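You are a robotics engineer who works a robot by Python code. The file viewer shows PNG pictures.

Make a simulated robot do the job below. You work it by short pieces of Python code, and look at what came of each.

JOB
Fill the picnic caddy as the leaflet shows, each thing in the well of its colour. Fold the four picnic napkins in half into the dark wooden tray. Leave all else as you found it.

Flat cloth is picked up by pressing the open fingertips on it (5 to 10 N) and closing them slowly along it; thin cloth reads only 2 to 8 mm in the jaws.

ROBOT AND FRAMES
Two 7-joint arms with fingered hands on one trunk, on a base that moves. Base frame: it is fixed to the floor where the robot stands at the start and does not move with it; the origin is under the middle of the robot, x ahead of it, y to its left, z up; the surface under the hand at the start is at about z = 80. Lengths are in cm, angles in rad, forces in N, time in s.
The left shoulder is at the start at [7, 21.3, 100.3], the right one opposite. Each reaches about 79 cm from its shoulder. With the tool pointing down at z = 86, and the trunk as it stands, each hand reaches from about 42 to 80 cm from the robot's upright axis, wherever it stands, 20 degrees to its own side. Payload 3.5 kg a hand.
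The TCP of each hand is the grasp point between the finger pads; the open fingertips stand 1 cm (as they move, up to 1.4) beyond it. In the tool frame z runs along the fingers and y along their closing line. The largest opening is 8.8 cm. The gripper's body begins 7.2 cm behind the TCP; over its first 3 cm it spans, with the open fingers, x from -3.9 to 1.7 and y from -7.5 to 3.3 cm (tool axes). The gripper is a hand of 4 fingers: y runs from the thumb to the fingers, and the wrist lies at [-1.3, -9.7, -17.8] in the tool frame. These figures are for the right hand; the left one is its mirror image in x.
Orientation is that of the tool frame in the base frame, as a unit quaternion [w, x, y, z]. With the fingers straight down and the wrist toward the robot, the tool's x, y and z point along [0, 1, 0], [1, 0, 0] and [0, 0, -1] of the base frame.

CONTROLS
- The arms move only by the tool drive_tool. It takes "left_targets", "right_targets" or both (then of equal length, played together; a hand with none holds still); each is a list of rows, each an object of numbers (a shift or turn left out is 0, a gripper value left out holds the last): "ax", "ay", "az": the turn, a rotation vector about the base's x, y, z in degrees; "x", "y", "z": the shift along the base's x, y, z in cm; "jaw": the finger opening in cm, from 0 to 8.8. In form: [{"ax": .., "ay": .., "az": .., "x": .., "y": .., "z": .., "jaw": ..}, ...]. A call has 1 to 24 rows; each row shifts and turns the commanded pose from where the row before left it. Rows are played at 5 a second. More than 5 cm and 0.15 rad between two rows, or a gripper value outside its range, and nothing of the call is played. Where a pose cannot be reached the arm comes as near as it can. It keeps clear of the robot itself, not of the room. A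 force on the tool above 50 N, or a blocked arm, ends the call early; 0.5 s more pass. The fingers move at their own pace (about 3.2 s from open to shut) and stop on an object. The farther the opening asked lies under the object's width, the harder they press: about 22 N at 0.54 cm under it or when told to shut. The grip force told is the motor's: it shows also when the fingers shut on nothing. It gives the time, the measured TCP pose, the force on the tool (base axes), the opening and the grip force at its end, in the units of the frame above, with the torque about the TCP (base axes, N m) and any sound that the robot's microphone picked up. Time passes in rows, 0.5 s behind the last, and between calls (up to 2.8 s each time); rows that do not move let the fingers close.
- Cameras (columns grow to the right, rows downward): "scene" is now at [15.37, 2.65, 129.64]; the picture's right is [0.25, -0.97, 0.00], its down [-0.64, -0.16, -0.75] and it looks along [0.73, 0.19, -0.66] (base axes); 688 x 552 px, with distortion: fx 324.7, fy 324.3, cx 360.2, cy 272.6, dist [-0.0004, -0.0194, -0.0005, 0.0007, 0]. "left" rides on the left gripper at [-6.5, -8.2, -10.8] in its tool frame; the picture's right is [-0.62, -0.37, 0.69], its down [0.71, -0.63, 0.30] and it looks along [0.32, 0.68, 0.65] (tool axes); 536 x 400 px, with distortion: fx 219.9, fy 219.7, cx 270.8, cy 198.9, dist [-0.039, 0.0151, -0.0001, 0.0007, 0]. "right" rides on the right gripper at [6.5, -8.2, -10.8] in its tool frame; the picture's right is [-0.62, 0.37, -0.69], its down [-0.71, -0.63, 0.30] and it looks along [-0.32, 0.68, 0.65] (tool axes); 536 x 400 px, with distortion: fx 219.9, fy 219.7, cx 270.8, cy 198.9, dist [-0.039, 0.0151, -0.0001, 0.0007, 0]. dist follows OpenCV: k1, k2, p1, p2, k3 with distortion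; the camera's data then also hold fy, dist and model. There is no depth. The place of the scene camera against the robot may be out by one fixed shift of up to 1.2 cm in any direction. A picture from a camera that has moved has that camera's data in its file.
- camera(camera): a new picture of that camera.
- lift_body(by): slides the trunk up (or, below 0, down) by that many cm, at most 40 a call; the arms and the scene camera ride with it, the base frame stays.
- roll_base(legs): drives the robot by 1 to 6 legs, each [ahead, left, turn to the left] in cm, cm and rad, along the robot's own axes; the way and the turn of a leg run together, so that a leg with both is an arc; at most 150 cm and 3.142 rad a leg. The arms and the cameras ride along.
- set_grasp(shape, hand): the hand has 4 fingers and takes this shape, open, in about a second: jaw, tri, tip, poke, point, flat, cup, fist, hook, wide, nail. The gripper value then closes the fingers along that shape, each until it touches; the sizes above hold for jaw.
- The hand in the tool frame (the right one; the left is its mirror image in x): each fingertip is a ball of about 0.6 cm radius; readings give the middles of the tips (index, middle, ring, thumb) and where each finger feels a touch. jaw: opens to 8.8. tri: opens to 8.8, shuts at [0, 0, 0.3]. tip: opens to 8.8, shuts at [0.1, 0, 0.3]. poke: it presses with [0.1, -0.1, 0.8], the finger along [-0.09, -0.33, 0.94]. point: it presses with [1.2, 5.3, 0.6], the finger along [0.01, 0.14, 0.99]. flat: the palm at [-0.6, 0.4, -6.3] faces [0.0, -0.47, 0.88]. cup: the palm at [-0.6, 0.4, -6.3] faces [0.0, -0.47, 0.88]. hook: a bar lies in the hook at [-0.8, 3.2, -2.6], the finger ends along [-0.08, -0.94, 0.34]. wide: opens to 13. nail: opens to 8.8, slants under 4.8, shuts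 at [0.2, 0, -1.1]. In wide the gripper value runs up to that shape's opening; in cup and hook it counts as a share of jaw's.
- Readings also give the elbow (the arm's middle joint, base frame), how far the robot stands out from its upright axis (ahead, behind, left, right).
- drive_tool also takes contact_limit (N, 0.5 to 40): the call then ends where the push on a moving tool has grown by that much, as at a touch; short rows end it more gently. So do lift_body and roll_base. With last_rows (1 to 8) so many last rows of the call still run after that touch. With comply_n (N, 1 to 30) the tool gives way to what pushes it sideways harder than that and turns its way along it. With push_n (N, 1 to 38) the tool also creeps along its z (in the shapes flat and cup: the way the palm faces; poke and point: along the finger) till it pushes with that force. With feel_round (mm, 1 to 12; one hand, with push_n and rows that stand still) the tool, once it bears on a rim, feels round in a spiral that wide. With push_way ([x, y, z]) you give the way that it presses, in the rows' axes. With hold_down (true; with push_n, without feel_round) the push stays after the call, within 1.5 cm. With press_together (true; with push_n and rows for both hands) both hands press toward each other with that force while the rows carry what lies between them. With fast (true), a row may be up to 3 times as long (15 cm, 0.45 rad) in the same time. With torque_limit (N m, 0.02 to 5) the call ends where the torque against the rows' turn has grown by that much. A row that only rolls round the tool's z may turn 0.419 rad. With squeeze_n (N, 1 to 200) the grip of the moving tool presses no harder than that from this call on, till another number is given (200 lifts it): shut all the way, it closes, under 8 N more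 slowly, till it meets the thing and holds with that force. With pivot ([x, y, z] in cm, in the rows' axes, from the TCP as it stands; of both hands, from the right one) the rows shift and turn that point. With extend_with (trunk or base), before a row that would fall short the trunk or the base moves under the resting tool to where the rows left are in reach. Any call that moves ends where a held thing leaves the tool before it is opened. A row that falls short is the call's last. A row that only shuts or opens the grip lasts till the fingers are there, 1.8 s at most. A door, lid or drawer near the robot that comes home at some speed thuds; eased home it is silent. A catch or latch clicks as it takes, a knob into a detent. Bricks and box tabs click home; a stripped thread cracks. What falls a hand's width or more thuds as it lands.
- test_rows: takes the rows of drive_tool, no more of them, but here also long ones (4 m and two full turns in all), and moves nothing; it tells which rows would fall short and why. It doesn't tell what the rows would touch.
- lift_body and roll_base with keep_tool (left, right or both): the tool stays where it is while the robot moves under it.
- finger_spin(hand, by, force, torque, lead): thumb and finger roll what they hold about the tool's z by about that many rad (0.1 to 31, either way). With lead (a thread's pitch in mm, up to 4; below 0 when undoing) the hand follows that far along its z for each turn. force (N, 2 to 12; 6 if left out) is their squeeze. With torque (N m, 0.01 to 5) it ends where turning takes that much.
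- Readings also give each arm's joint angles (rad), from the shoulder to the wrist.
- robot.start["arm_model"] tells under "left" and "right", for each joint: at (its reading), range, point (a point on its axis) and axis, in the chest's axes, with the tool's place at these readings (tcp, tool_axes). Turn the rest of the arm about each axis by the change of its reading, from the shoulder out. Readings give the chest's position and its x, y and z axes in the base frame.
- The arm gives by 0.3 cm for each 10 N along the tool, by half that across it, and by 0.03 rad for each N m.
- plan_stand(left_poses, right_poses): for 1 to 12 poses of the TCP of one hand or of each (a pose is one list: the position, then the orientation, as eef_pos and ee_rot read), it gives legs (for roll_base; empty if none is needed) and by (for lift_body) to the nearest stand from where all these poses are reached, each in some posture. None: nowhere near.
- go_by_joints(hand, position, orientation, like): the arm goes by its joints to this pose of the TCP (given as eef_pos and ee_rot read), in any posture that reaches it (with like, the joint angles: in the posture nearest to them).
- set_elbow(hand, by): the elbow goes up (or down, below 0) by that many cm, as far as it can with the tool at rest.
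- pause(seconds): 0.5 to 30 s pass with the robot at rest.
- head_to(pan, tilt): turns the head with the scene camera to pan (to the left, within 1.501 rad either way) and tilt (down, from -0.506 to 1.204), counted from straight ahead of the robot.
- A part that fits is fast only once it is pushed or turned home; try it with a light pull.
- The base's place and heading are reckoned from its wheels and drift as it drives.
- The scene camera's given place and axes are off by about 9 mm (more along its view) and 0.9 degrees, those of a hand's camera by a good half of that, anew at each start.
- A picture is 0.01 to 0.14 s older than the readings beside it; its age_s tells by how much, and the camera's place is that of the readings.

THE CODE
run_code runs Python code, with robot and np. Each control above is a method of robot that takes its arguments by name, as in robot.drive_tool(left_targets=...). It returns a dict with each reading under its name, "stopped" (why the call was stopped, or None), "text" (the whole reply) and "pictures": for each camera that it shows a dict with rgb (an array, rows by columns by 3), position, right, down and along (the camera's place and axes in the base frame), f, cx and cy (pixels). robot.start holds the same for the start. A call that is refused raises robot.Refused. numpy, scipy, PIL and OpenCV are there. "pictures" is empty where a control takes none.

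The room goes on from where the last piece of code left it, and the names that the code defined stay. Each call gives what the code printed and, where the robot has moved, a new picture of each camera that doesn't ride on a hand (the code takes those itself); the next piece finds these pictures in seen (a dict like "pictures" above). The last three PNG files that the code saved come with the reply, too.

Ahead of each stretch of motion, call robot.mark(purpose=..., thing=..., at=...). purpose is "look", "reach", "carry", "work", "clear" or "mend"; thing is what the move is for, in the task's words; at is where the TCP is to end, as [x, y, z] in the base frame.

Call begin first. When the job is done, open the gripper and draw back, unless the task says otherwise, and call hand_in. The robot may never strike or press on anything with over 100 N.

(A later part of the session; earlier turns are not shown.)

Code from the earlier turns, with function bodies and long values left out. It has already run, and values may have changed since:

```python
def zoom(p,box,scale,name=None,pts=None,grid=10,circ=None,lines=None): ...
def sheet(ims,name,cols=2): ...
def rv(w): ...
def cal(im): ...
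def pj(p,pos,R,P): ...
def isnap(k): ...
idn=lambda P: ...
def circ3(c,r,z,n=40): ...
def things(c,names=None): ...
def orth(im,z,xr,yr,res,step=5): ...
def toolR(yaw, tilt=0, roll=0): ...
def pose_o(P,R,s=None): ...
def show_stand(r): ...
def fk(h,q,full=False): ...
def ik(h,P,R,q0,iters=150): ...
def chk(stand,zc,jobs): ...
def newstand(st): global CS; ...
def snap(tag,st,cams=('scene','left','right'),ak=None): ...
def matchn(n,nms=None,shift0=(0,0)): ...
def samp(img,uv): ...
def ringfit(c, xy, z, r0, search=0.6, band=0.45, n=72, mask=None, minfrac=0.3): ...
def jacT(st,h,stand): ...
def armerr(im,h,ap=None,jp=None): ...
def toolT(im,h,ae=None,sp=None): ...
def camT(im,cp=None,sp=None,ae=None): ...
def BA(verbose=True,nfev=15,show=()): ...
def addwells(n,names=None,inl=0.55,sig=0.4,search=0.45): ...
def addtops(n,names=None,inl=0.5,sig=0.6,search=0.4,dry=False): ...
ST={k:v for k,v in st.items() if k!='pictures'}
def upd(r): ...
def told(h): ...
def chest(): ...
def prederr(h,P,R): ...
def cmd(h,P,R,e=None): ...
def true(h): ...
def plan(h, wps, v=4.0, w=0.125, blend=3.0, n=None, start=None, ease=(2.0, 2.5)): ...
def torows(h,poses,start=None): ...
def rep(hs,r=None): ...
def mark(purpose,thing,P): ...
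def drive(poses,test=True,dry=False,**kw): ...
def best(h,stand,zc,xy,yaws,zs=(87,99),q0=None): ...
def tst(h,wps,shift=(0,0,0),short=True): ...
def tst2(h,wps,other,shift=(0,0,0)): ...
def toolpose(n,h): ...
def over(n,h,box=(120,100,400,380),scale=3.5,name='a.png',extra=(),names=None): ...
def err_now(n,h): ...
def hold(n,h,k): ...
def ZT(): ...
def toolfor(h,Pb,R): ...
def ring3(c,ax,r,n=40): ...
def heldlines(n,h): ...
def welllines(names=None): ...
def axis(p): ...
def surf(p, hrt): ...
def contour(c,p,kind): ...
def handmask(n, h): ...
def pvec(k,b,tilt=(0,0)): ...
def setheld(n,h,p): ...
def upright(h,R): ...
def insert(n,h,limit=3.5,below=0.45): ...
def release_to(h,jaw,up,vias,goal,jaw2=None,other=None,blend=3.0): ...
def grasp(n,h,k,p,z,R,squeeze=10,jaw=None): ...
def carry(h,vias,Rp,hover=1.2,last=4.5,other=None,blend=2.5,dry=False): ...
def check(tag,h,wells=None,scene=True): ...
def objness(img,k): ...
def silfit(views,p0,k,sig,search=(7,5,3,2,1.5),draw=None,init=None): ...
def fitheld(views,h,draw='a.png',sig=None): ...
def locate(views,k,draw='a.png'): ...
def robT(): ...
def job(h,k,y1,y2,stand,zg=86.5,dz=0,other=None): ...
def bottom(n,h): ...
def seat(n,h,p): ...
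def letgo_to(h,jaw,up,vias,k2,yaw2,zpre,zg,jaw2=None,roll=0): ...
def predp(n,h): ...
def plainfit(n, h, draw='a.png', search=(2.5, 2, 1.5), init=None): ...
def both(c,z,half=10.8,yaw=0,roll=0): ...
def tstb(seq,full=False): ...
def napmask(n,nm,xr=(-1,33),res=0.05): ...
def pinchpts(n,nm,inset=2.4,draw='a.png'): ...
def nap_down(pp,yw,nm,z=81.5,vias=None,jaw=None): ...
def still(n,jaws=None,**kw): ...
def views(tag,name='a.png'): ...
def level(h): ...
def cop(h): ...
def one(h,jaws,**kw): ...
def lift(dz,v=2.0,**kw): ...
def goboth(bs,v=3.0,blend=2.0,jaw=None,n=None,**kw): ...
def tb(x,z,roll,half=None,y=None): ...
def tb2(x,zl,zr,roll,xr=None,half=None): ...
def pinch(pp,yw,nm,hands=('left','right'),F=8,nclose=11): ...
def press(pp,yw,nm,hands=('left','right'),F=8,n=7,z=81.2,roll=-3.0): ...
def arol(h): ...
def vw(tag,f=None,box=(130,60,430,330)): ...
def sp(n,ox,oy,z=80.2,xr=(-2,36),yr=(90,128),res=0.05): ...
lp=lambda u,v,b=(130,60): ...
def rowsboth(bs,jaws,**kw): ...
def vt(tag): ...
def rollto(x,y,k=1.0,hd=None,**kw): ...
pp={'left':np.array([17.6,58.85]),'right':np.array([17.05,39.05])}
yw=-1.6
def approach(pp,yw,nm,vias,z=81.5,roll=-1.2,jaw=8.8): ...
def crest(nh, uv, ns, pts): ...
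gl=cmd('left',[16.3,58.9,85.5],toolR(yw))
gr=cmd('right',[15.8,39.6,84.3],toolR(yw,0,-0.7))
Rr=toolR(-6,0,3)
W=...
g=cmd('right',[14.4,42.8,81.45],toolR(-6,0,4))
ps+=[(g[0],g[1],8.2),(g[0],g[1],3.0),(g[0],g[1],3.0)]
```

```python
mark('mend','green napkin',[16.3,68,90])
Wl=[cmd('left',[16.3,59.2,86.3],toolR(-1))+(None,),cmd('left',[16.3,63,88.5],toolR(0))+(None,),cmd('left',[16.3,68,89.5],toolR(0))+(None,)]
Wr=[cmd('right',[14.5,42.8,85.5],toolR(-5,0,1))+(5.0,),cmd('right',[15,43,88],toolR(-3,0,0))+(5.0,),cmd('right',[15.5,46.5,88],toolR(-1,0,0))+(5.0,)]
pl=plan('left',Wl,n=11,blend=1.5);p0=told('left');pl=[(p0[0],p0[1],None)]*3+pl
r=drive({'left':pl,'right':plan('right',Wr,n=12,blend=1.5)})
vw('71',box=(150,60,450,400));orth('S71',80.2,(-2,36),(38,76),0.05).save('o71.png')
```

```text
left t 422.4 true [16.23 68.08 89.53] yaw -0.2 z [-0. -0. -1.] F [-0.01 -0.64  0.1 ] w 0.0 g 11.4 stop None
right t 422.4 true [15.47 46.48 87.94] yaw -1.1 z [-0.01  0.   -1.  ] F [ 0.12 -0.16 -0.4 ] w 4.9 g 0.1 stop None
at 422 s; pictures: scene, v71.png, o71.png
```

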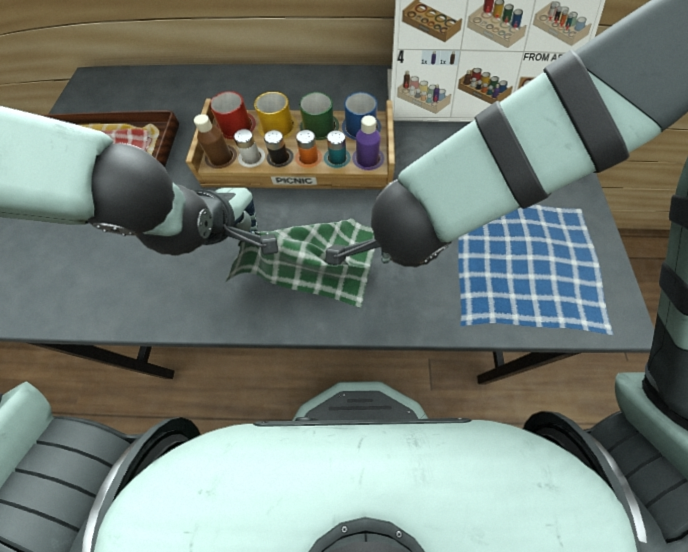

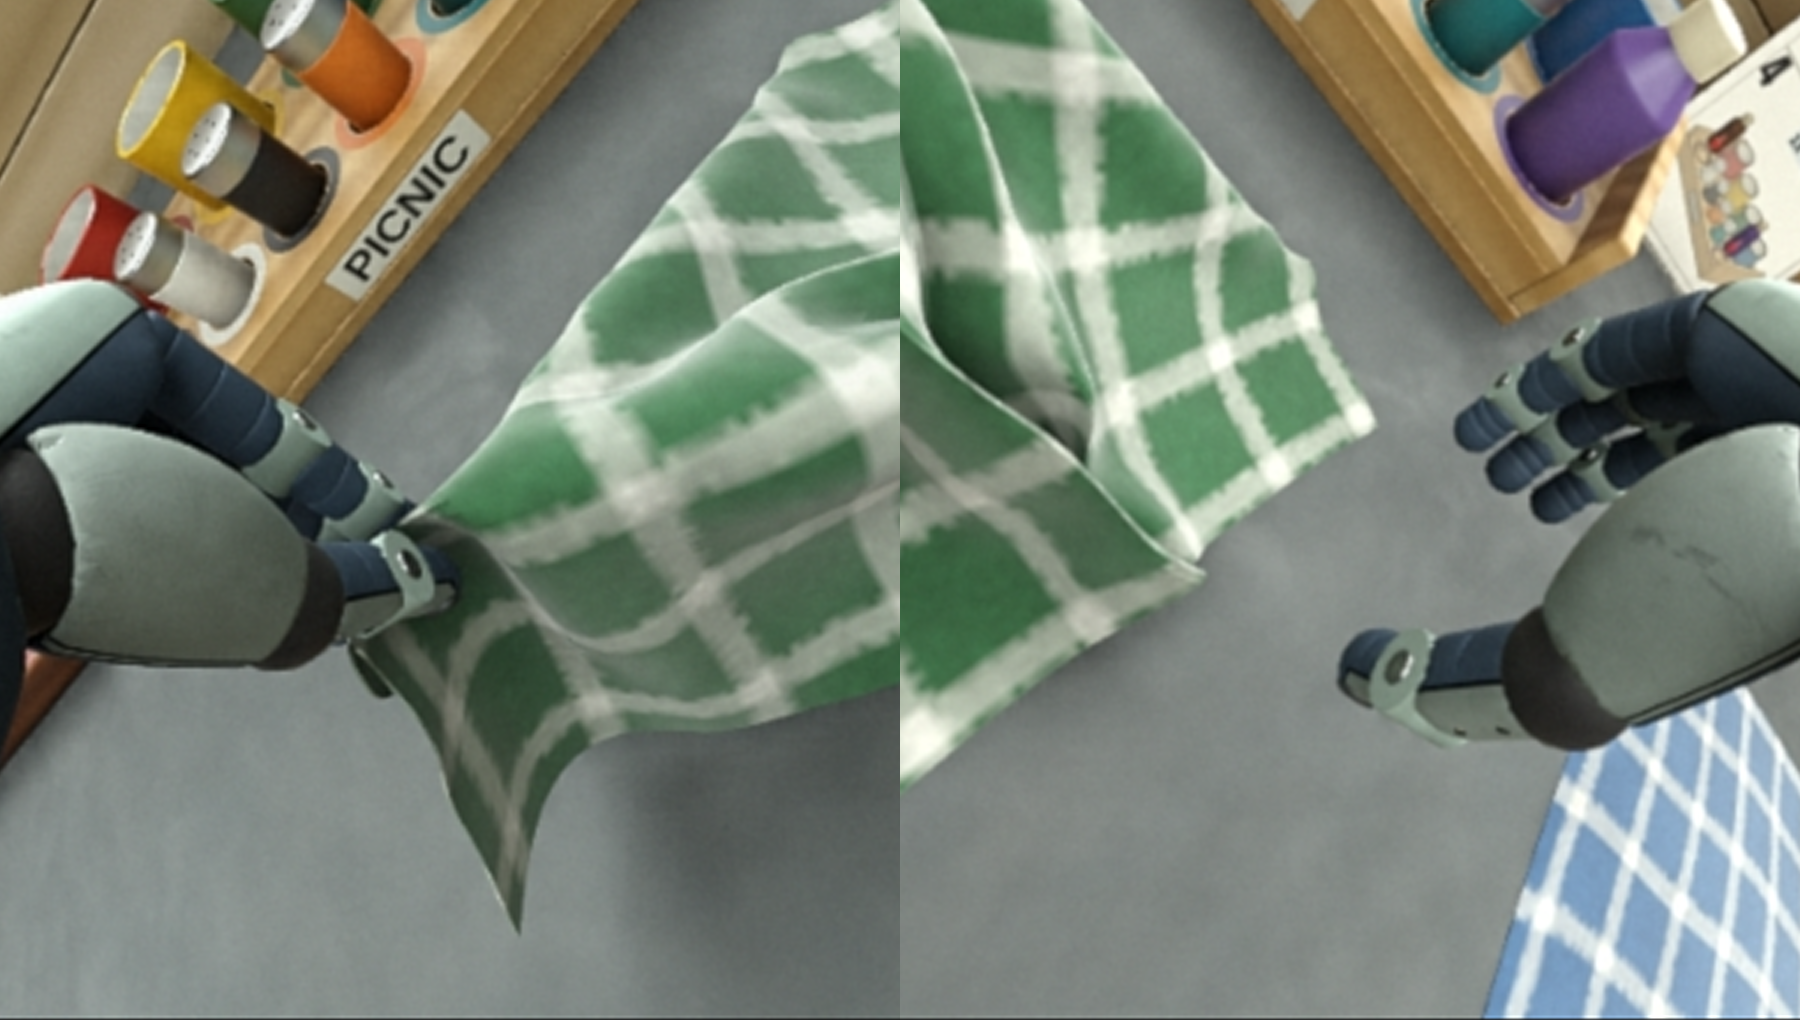

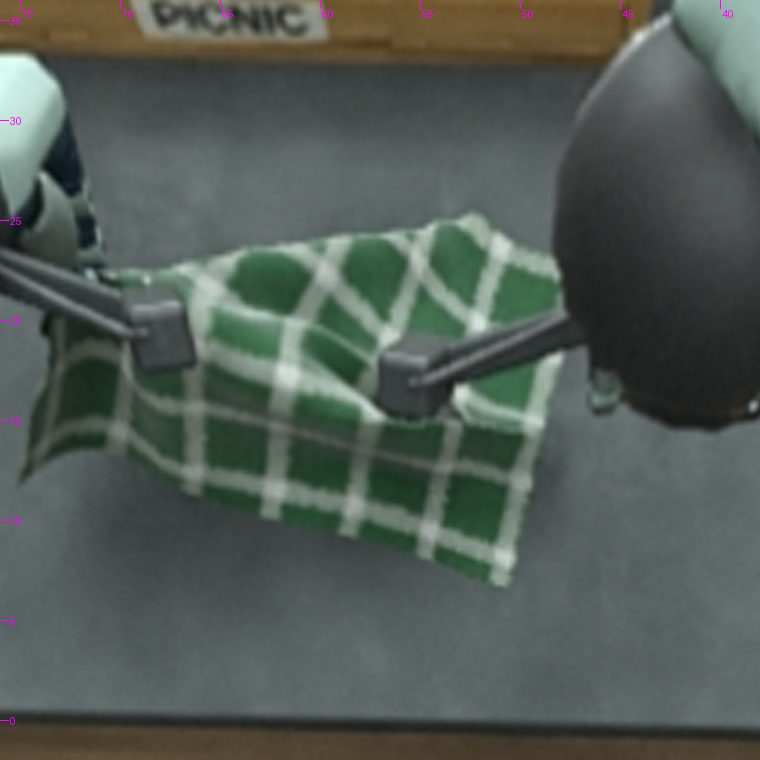

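```python
mark('mend','green napkin',[19.8,50.5,81.3])
Wl=[cmd('left',[16.3,70.0,86],toolR(0))+(None,),cmd('left',[16.5,71.0,83.0],toolR(0))+(None,)]
Wr=[cmd('right',[19.5,50,86.5],toolR(-1))+(0.0,),cmd('right',[20.2,51.5,83.5],toolR(-1))+(0.0,)]
r=drive({'left':plan('left',Wl,n=9,blend=1.5),'right':plan('right',Wr,n=9,blend=1.5)})
vw('72',box=(150,60,450,400));orth('S72',80.2,(-2,36),(38,76),0.05).save('o72.png')
```

```text
left t 425.3 true [16.57 70.9  83.  ] yaw 0.3 z [-0. -0. -1.] F [0.16 0.12 0.3 ] w 0.0 g 11.6 stop None
right t 425.3 true [20.21 51.55 83.49] yaw -0.8 z [ 0.  0. -1.] F [ 0.12 -0.16 -0.5 ] w 0.0 g 2.7 stop None
at 426 s; pictures: scene, v72.png, o72.png
```

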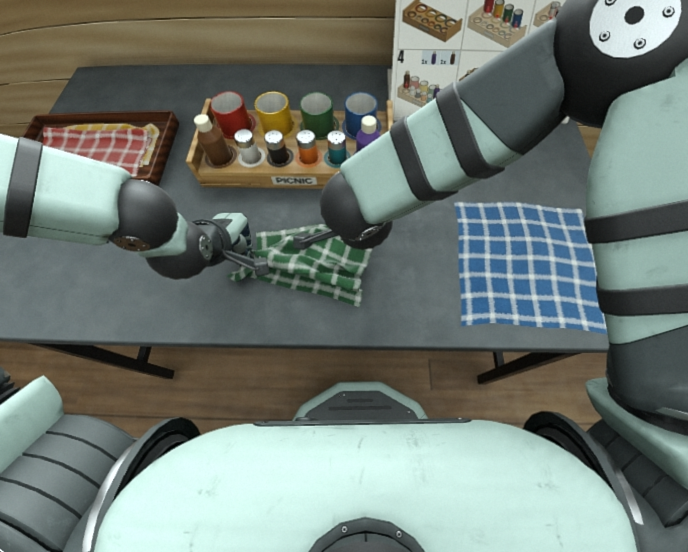

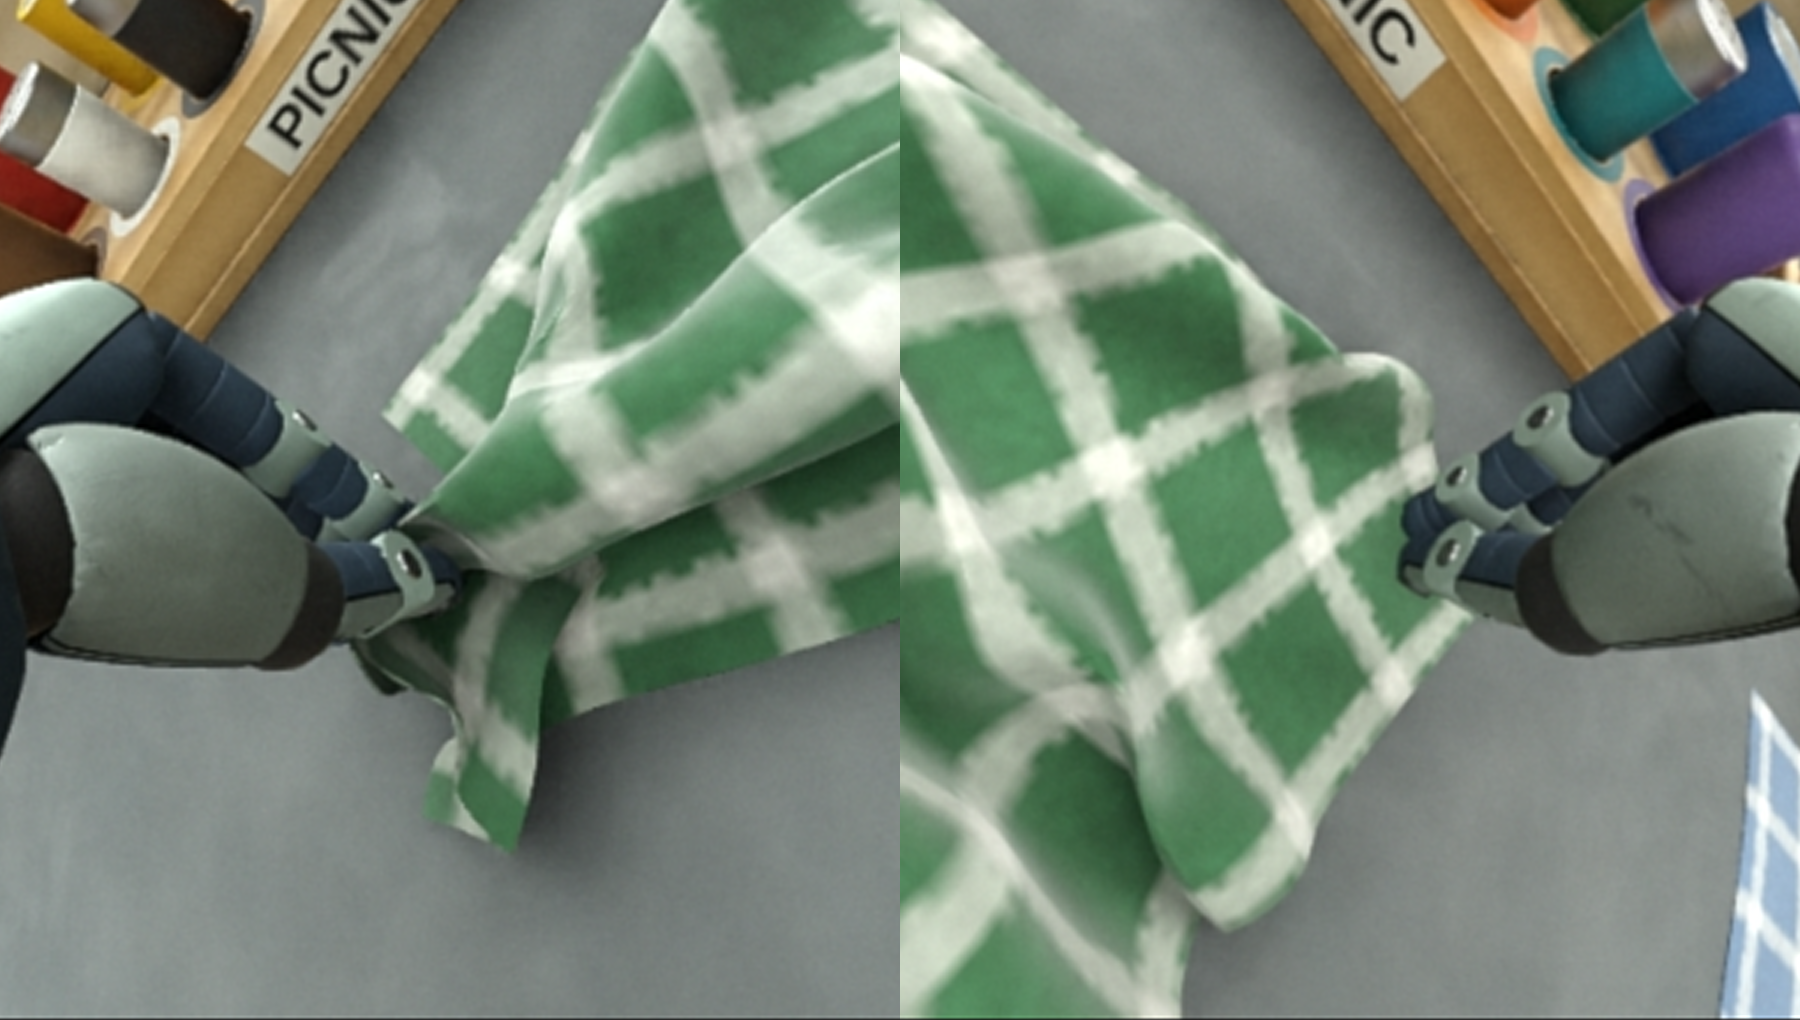

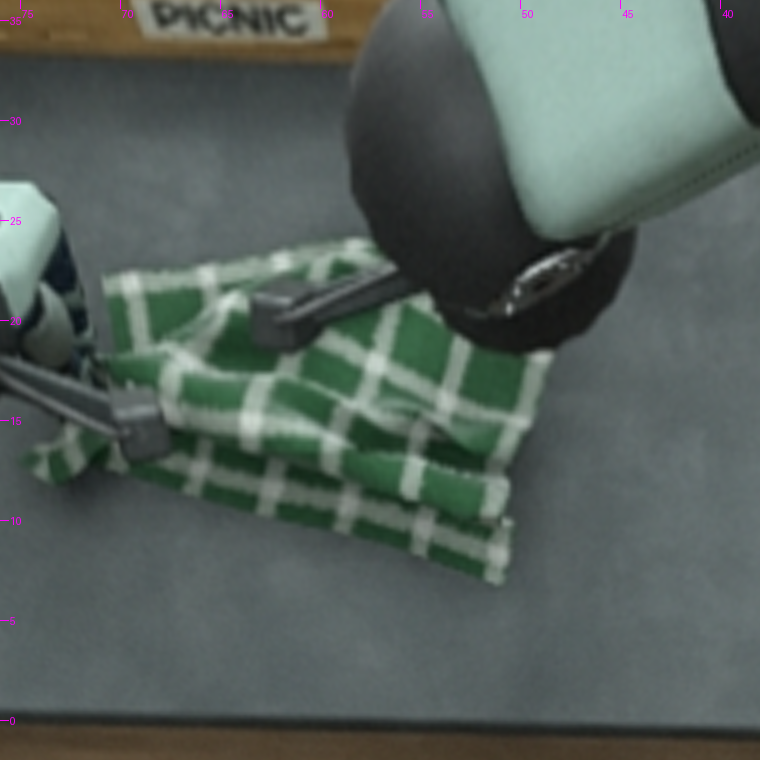

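```python
mark('mend','green napkin',[28.4,53,81.1])
g=cmd('right',[20.2,51.6,81.4],toolR(-1))
r=drive({'right':plan('right',[g+(None,)],n=3)+[g+(None,)]*3},push_n=3.5)
z=true('right')[0][2]
W=[cmd('right',[24.5,51.9,z],toolR(-1))+(None,),cmd('right',[28.4,53.0,z],toolR(-1))+(None,)]
r=drive({'right':plan('right',W,n=12,blend=2)},push_n=3.5)
vw('73',box=(150,60,450,400));orth('S73',80.2,(-2,36),(38,76),0.05).save('o73.png')
```

```text
right t 427.4 true [20.24 51.73 80.96] yaw -1.1 z [ 0.  0. -1.] F [0.24 2.61 5.  ] w 0.0 g 11.9 stop None
right t 430.2 true [28.39 52.81 80.97] yaw -1.1 z [ 0. -0. -1.] F [-2.31 -0.29  3.2 ] w 0.0 g 11.8 stop None
at 430 s; pictures: scene, v73.png, o73.png
```

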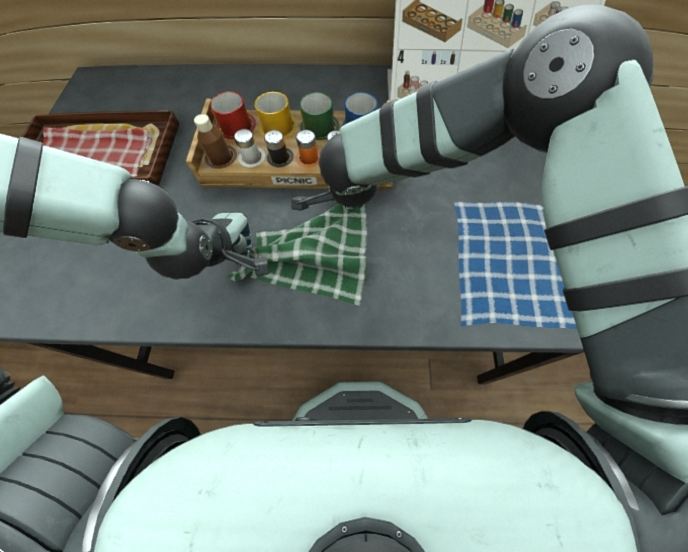

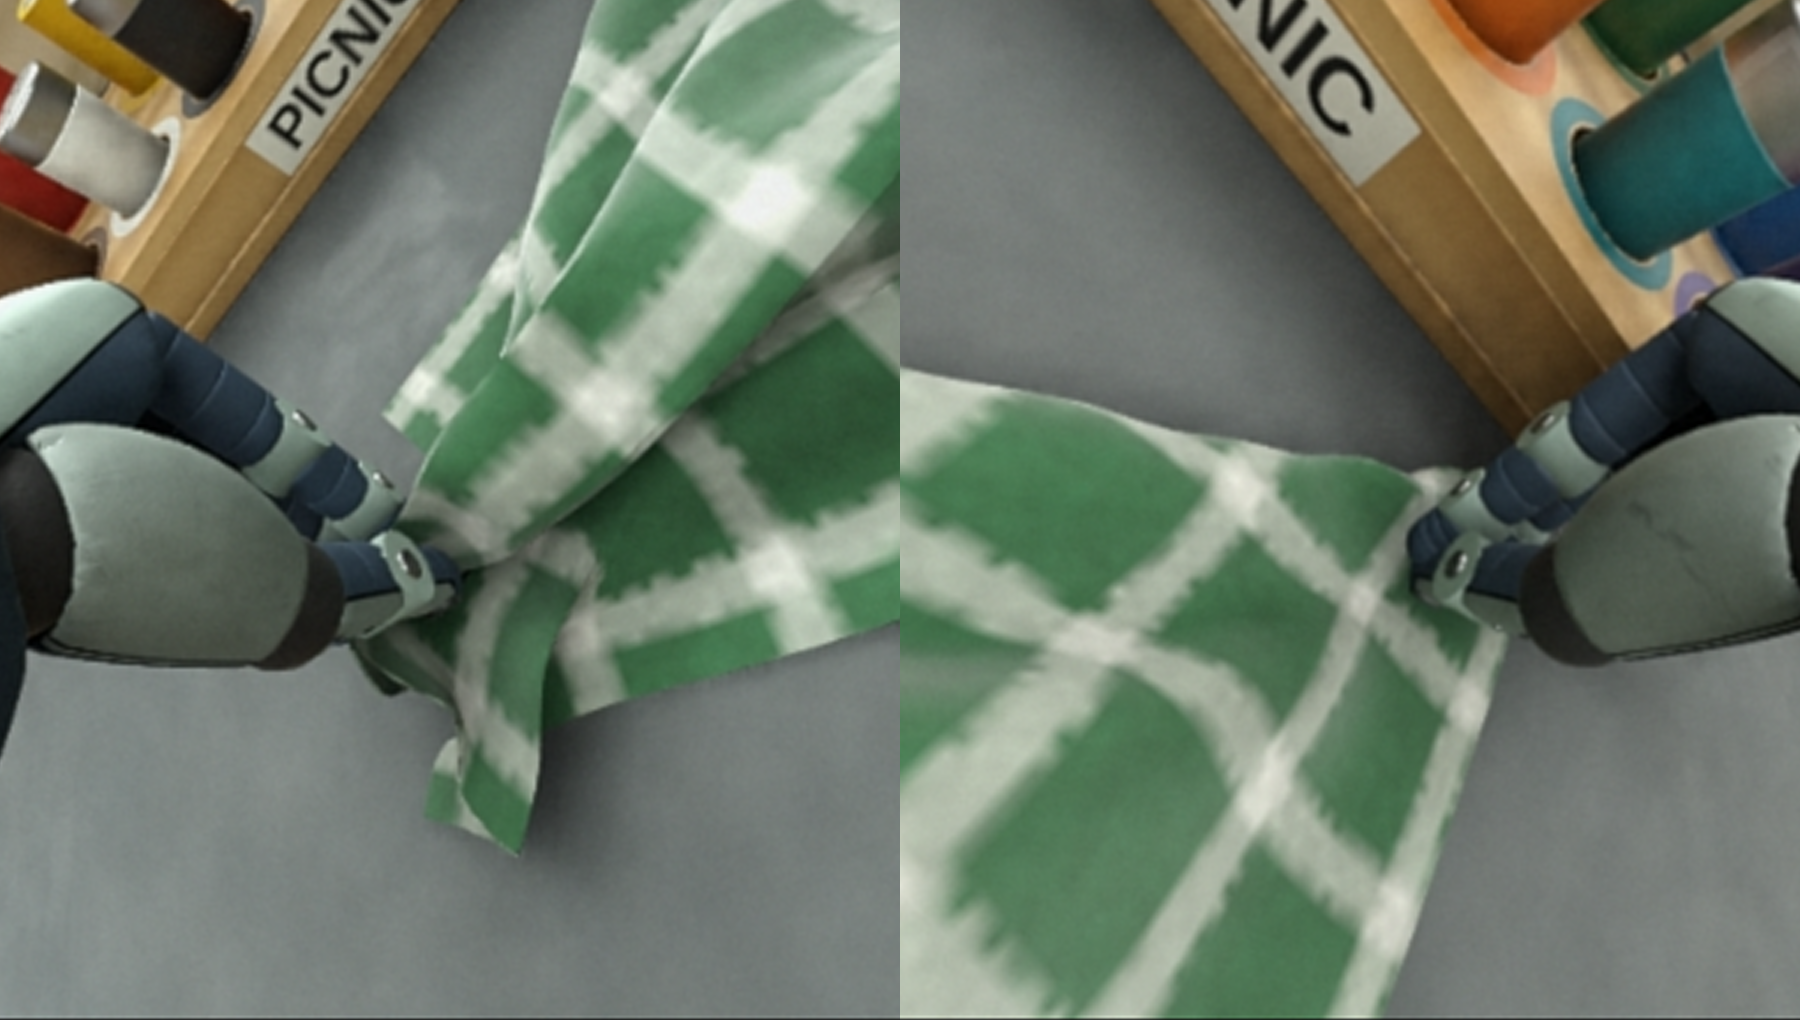

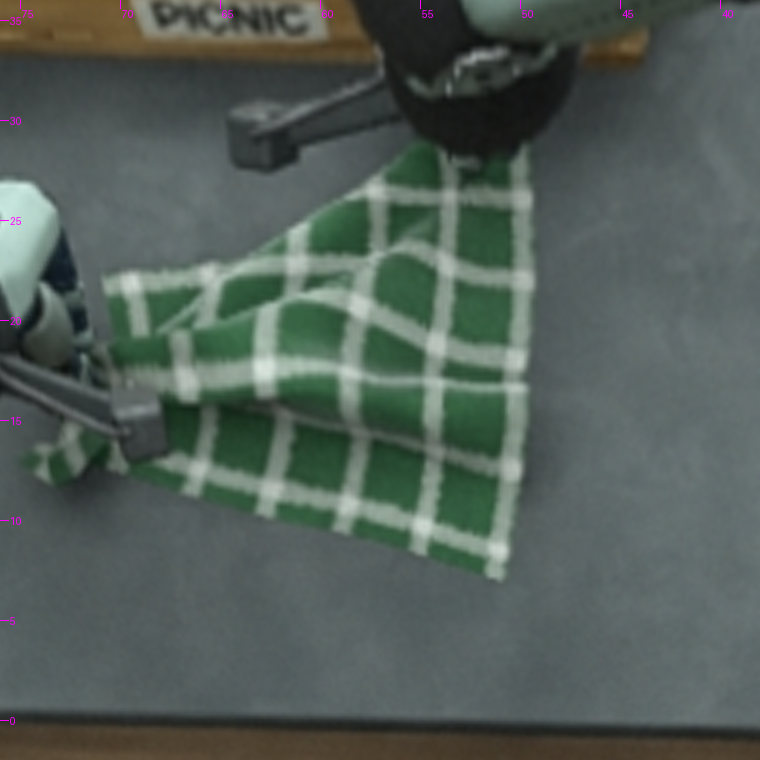

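```python
mark('reach','green napkin',[18.5,52.9,84.5])
W=[cmd('right',[28.2,52.8,84],toolR(-1))+(None,),cmd('right',[23,52.9,85.5],toolR(-2,0,-3))+(5.3,),cmd('right',[18.5,52.9,84.6],toolR(-3,0,-6))+(5.3,)]
r=drive({'right':plan('right',W,n=8,blend=1.5)})
r=upd(robot.set_grasp(shape='tip',hand='right'));print(ST['right_fingertips'],ST['right_grip_width'])
vw('74',box=(150,60,450,400));orth('S74',80.2,(-2,36),(38,76),0.05).save('o74.png')
```

```text
right t 432.2 true [18.54 52.82 84.47] yaw -3.0 z [ 0.1  -0.   -0.99] F [ 0.06 -0.08 -0.3 ] w 5.36 g 0.2 stop None
[[-0.04, 4.72, 0.33], [-0.7, -0.25, -3.74], [-2.09, -0.72, -4.11], [-0.01, -5.02, 0.06]] 7.92
at 435 s; pictures: scene, v74.png, o74.png
```

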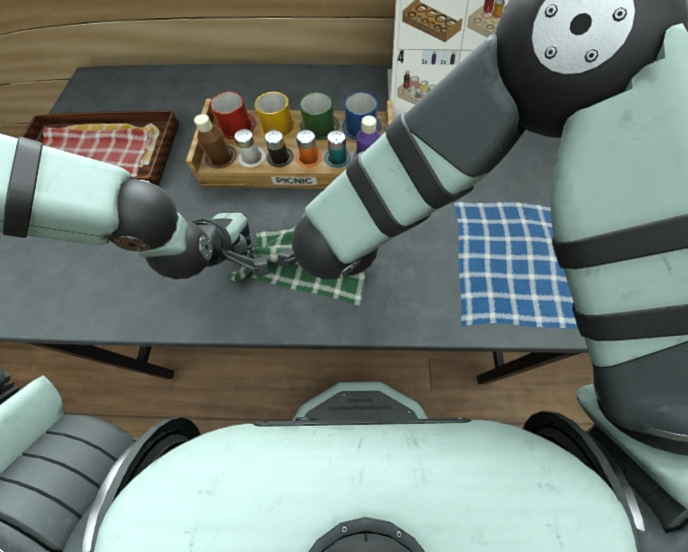

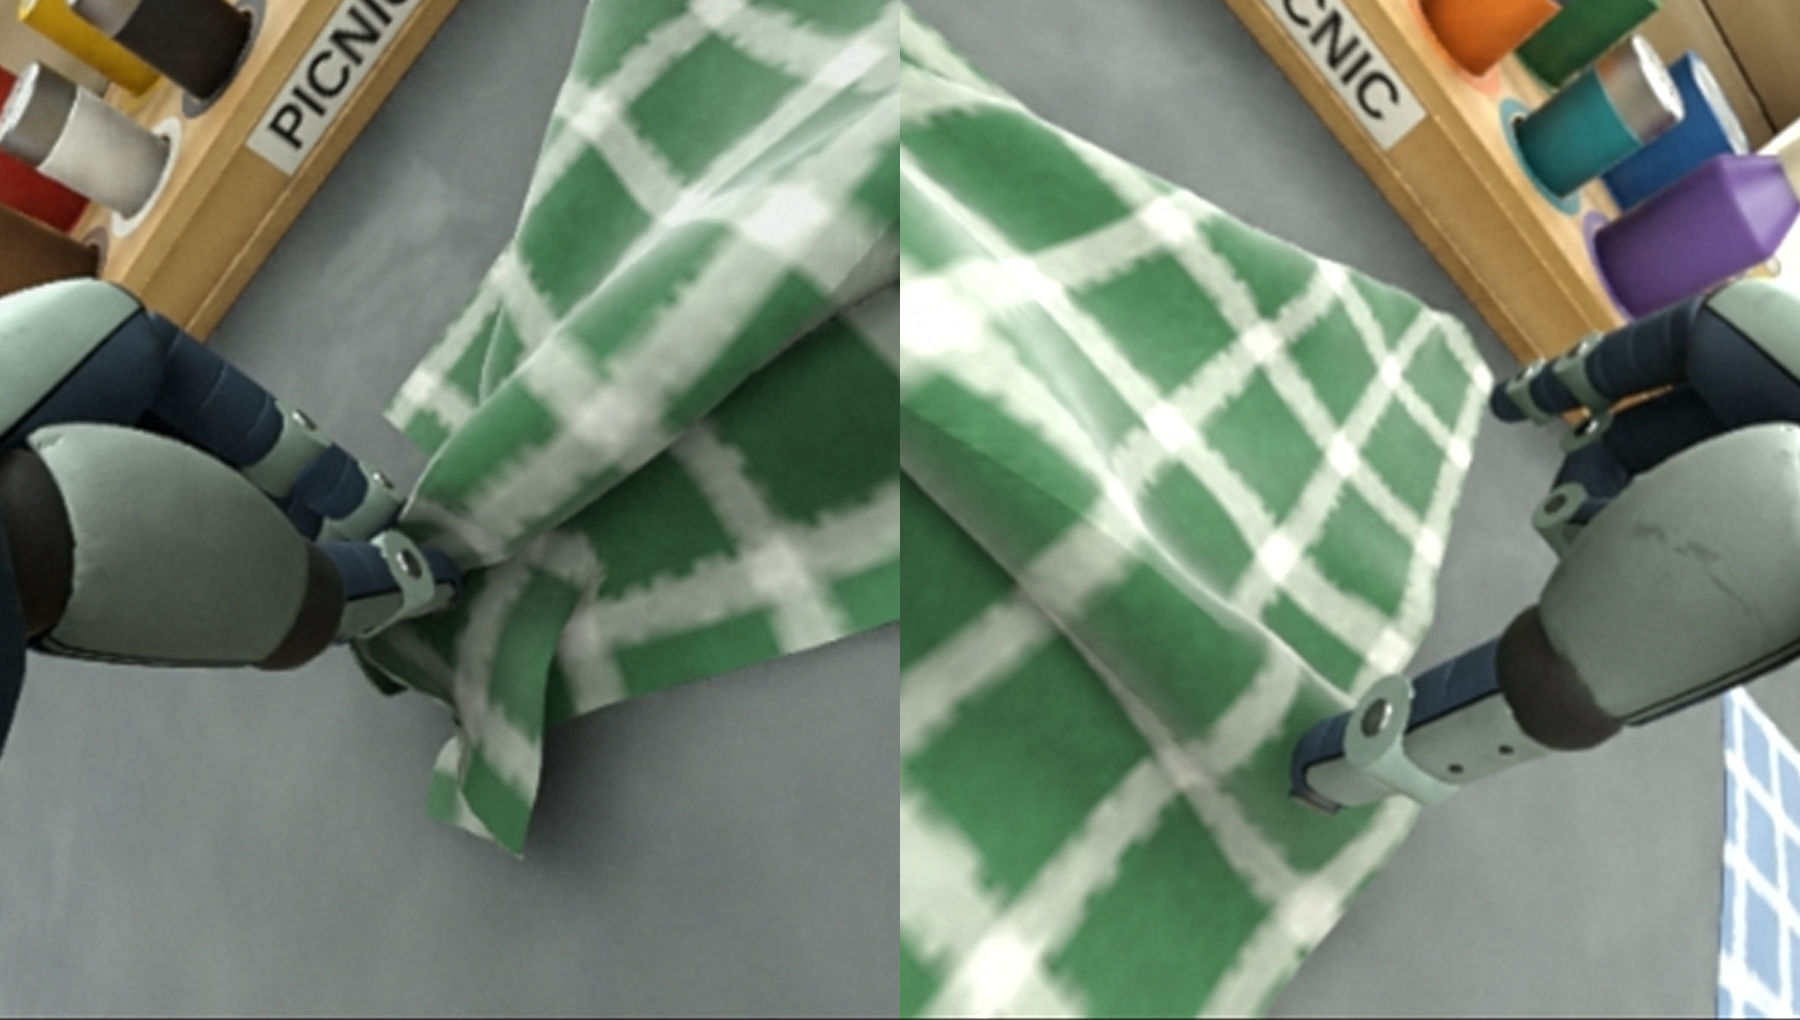

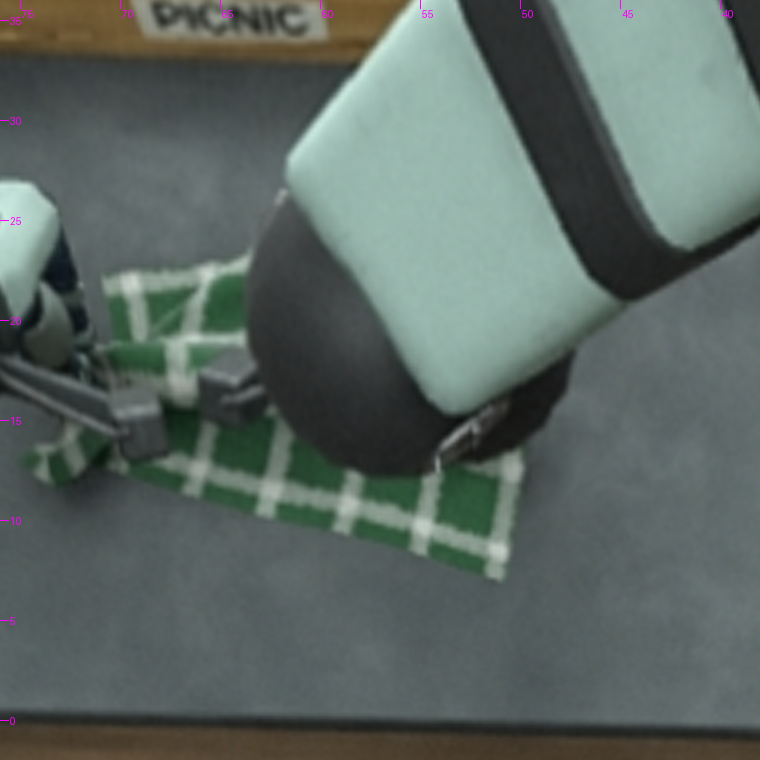

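```python
sheet([orth('R74',80.25,(6,32),(46,66),0.03,2),orth('L74',80.25,(6,32),(46,66),0.03,2)],'o74b.png');print(cal('R74')['position'],cal('L74')['position'])
```

```text
[ 9.81 59.69 93.69] [ 9.24 65.02 93.22]
at 435 s; pictures: o74b.png
```

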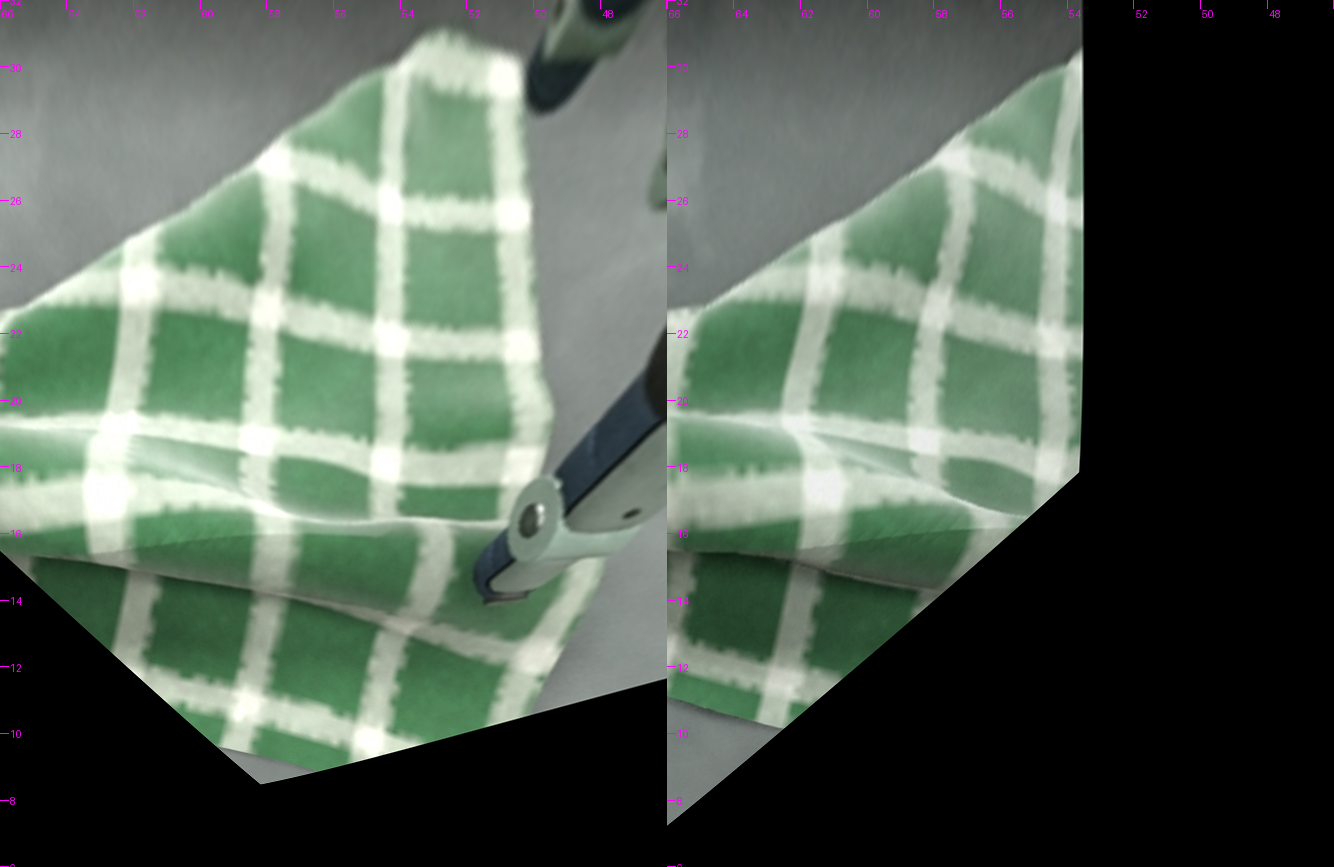

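```python
pp['right']=np.array([17.85,53.3]);yw=-2.5
mark('reach','green napkin',[17.85,53.3,81.1])
ps=[cmd('right',P,toolR(yw,0,ro))+(5.2,) for P,ro in[([18.4,52.9,84.6],-6),([18.2,53.1,84.7],-6),([18.0,53.2,84.7],-6),([17.9,53.3,84.6],-6),([17.85,53.3,84.4],-6),([17.85,53.3,84.0],-6),([17.85,53.3,83.4],-6),([17.85,53.3,82.8],-5),([17.85,53.3,82.2],-3.5),([17.85,53.3,81.8],-2),([17.85,53.3,81.5],-1.2)]]
r=drive({'right':ps});print(ST['right_fingertips'])
r=press(pp,yw,'green',hands=('right',),F=5,n=6,z=81.25,roll=-1.0)
vw('75',box=(150,100,420,400));orth('R75',80.25,(6,32),(46,66),0.03,2).save('o75.png')
```

```text
right t 439.0 true [17.8  53.25 81.5 ] yaw -2.4 z [ 0.02 -0.   -1.  ] F [ 0.25 -0.31 -0.3 ] w 5.11 g 0.0 stop None
[[-0.02, 3.19, 0.31], [-0.65, -0.32, -3.95], [-2.07, -0.64, -4.74], [0.01, -3.26, 0.33]]
right t 440.4 true [17.94 53.28 81.02] yaw -2.5 z [ 0.02 -0.   -1.  ] F [ 0.59 -0.43  4.5 ] w 5.08 g 0.0 stop None
right [[-0.02, 3.19, 0.31], [-0.65, -0.32, -3.95], [-2.07, -0.64, -4.74], [0.01, -3.25, 0.17]] (-4.5, -4.02) None
at 440 s; pictures: scene, v75.png, o75.png
```

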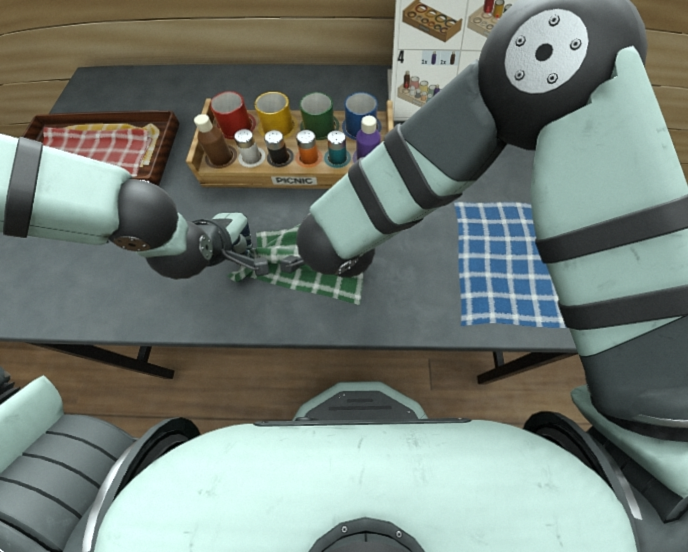

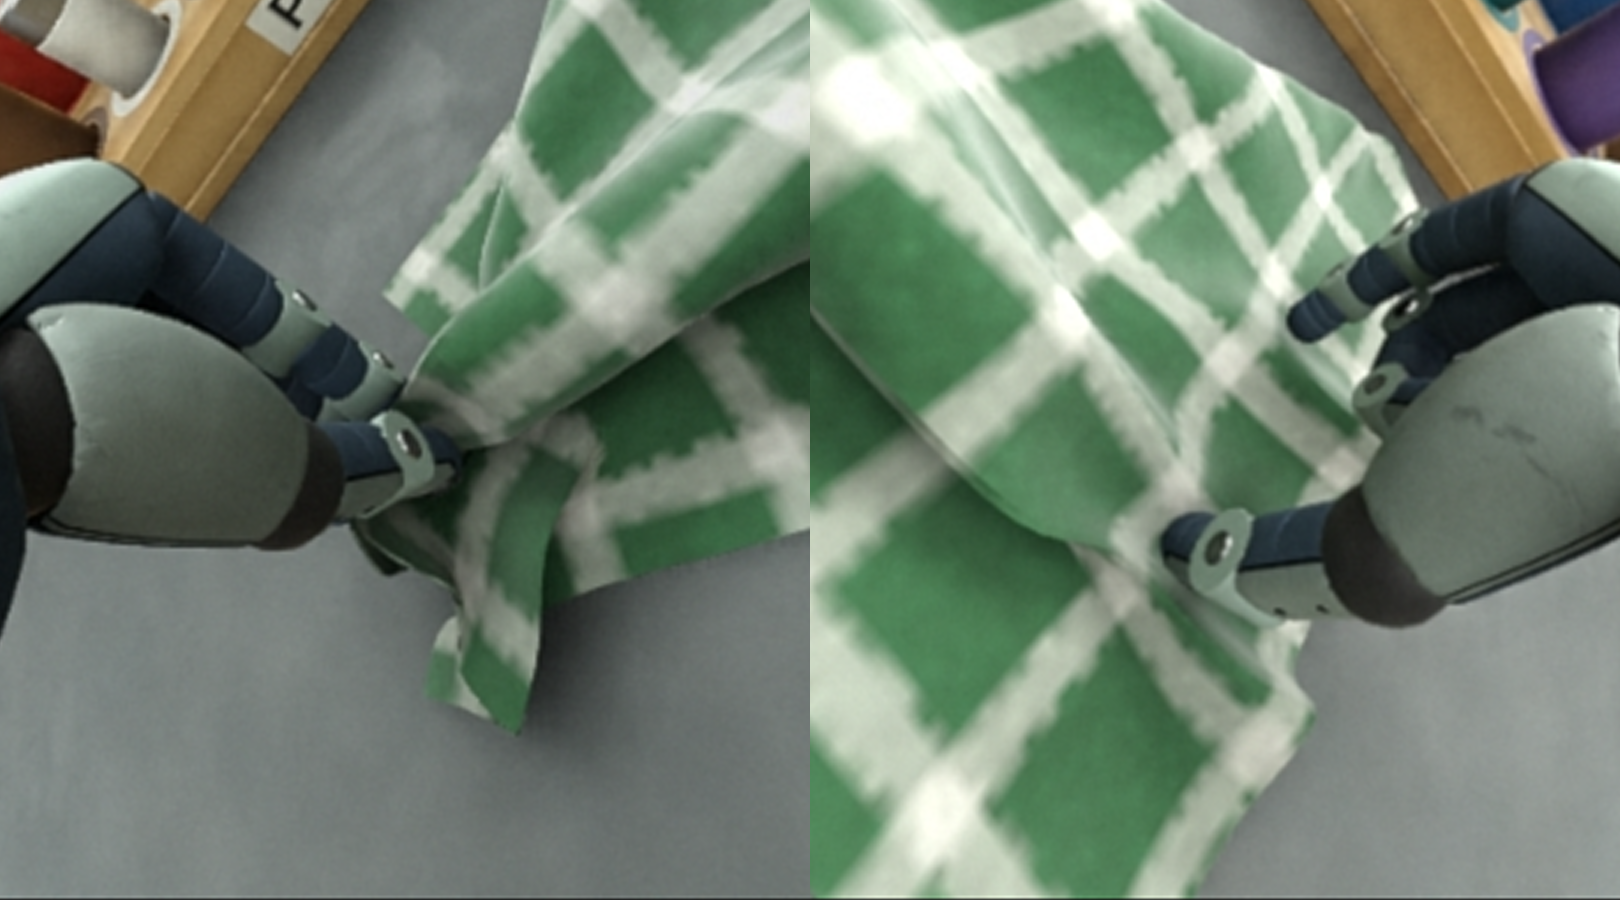

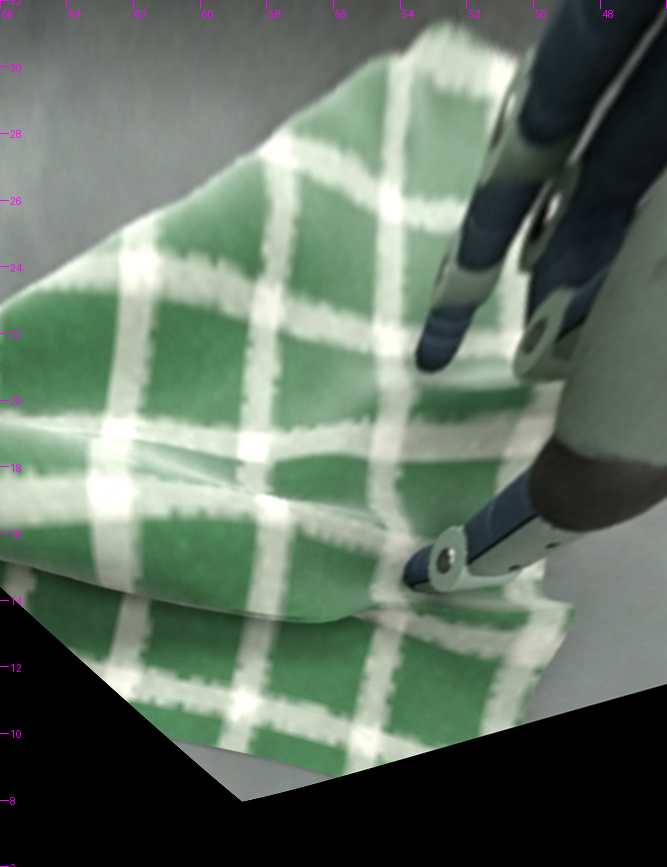

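```python
r=press(pp,yw,'green',hands=('right',),F=6,n=4,z=None,roll=0.4);print(arol('right'))
```

```text
['right_touch: [[0.18, 3.45, 0.97], -, -, -]']
right t 441.9 true [17.84 53.32 80.98] yaw -2.5 z [ 0.  0. -1.] F [-0.62  0.15  7.1 ] w 5.51 g 10.0 stop None
right [[-0.11, 3.17, 0.4], [-0.65, -0.32, -3.95], [-2.07, -0.64, -4.74], [0.0, -3.46, 0.18]] (-7.1, 3.21) [True, False, False, False]
-0.16
at 442 s; pictures: scene
```

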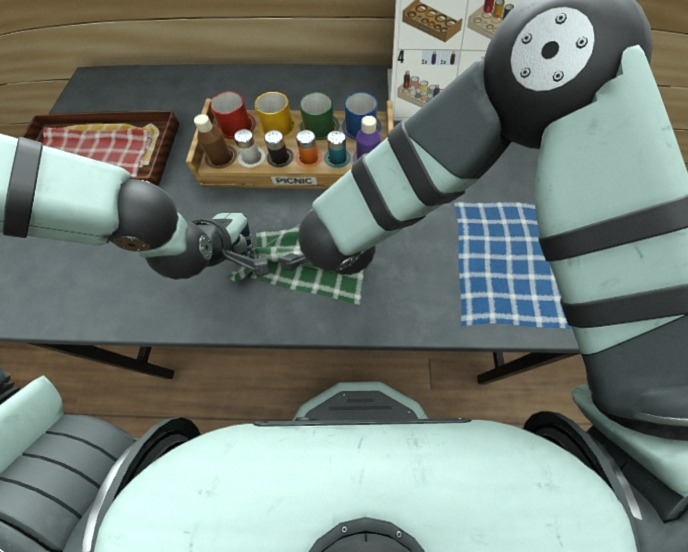

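```python
snap('76',ST);sheet([zoom(cal('R76'),(116,100,386,400),3,grid=0),orth('R76',80.25,(6,32),(46,66),0.03,2)],'v76.png')
```

```text
at 443 s; pictures: v76.png
```

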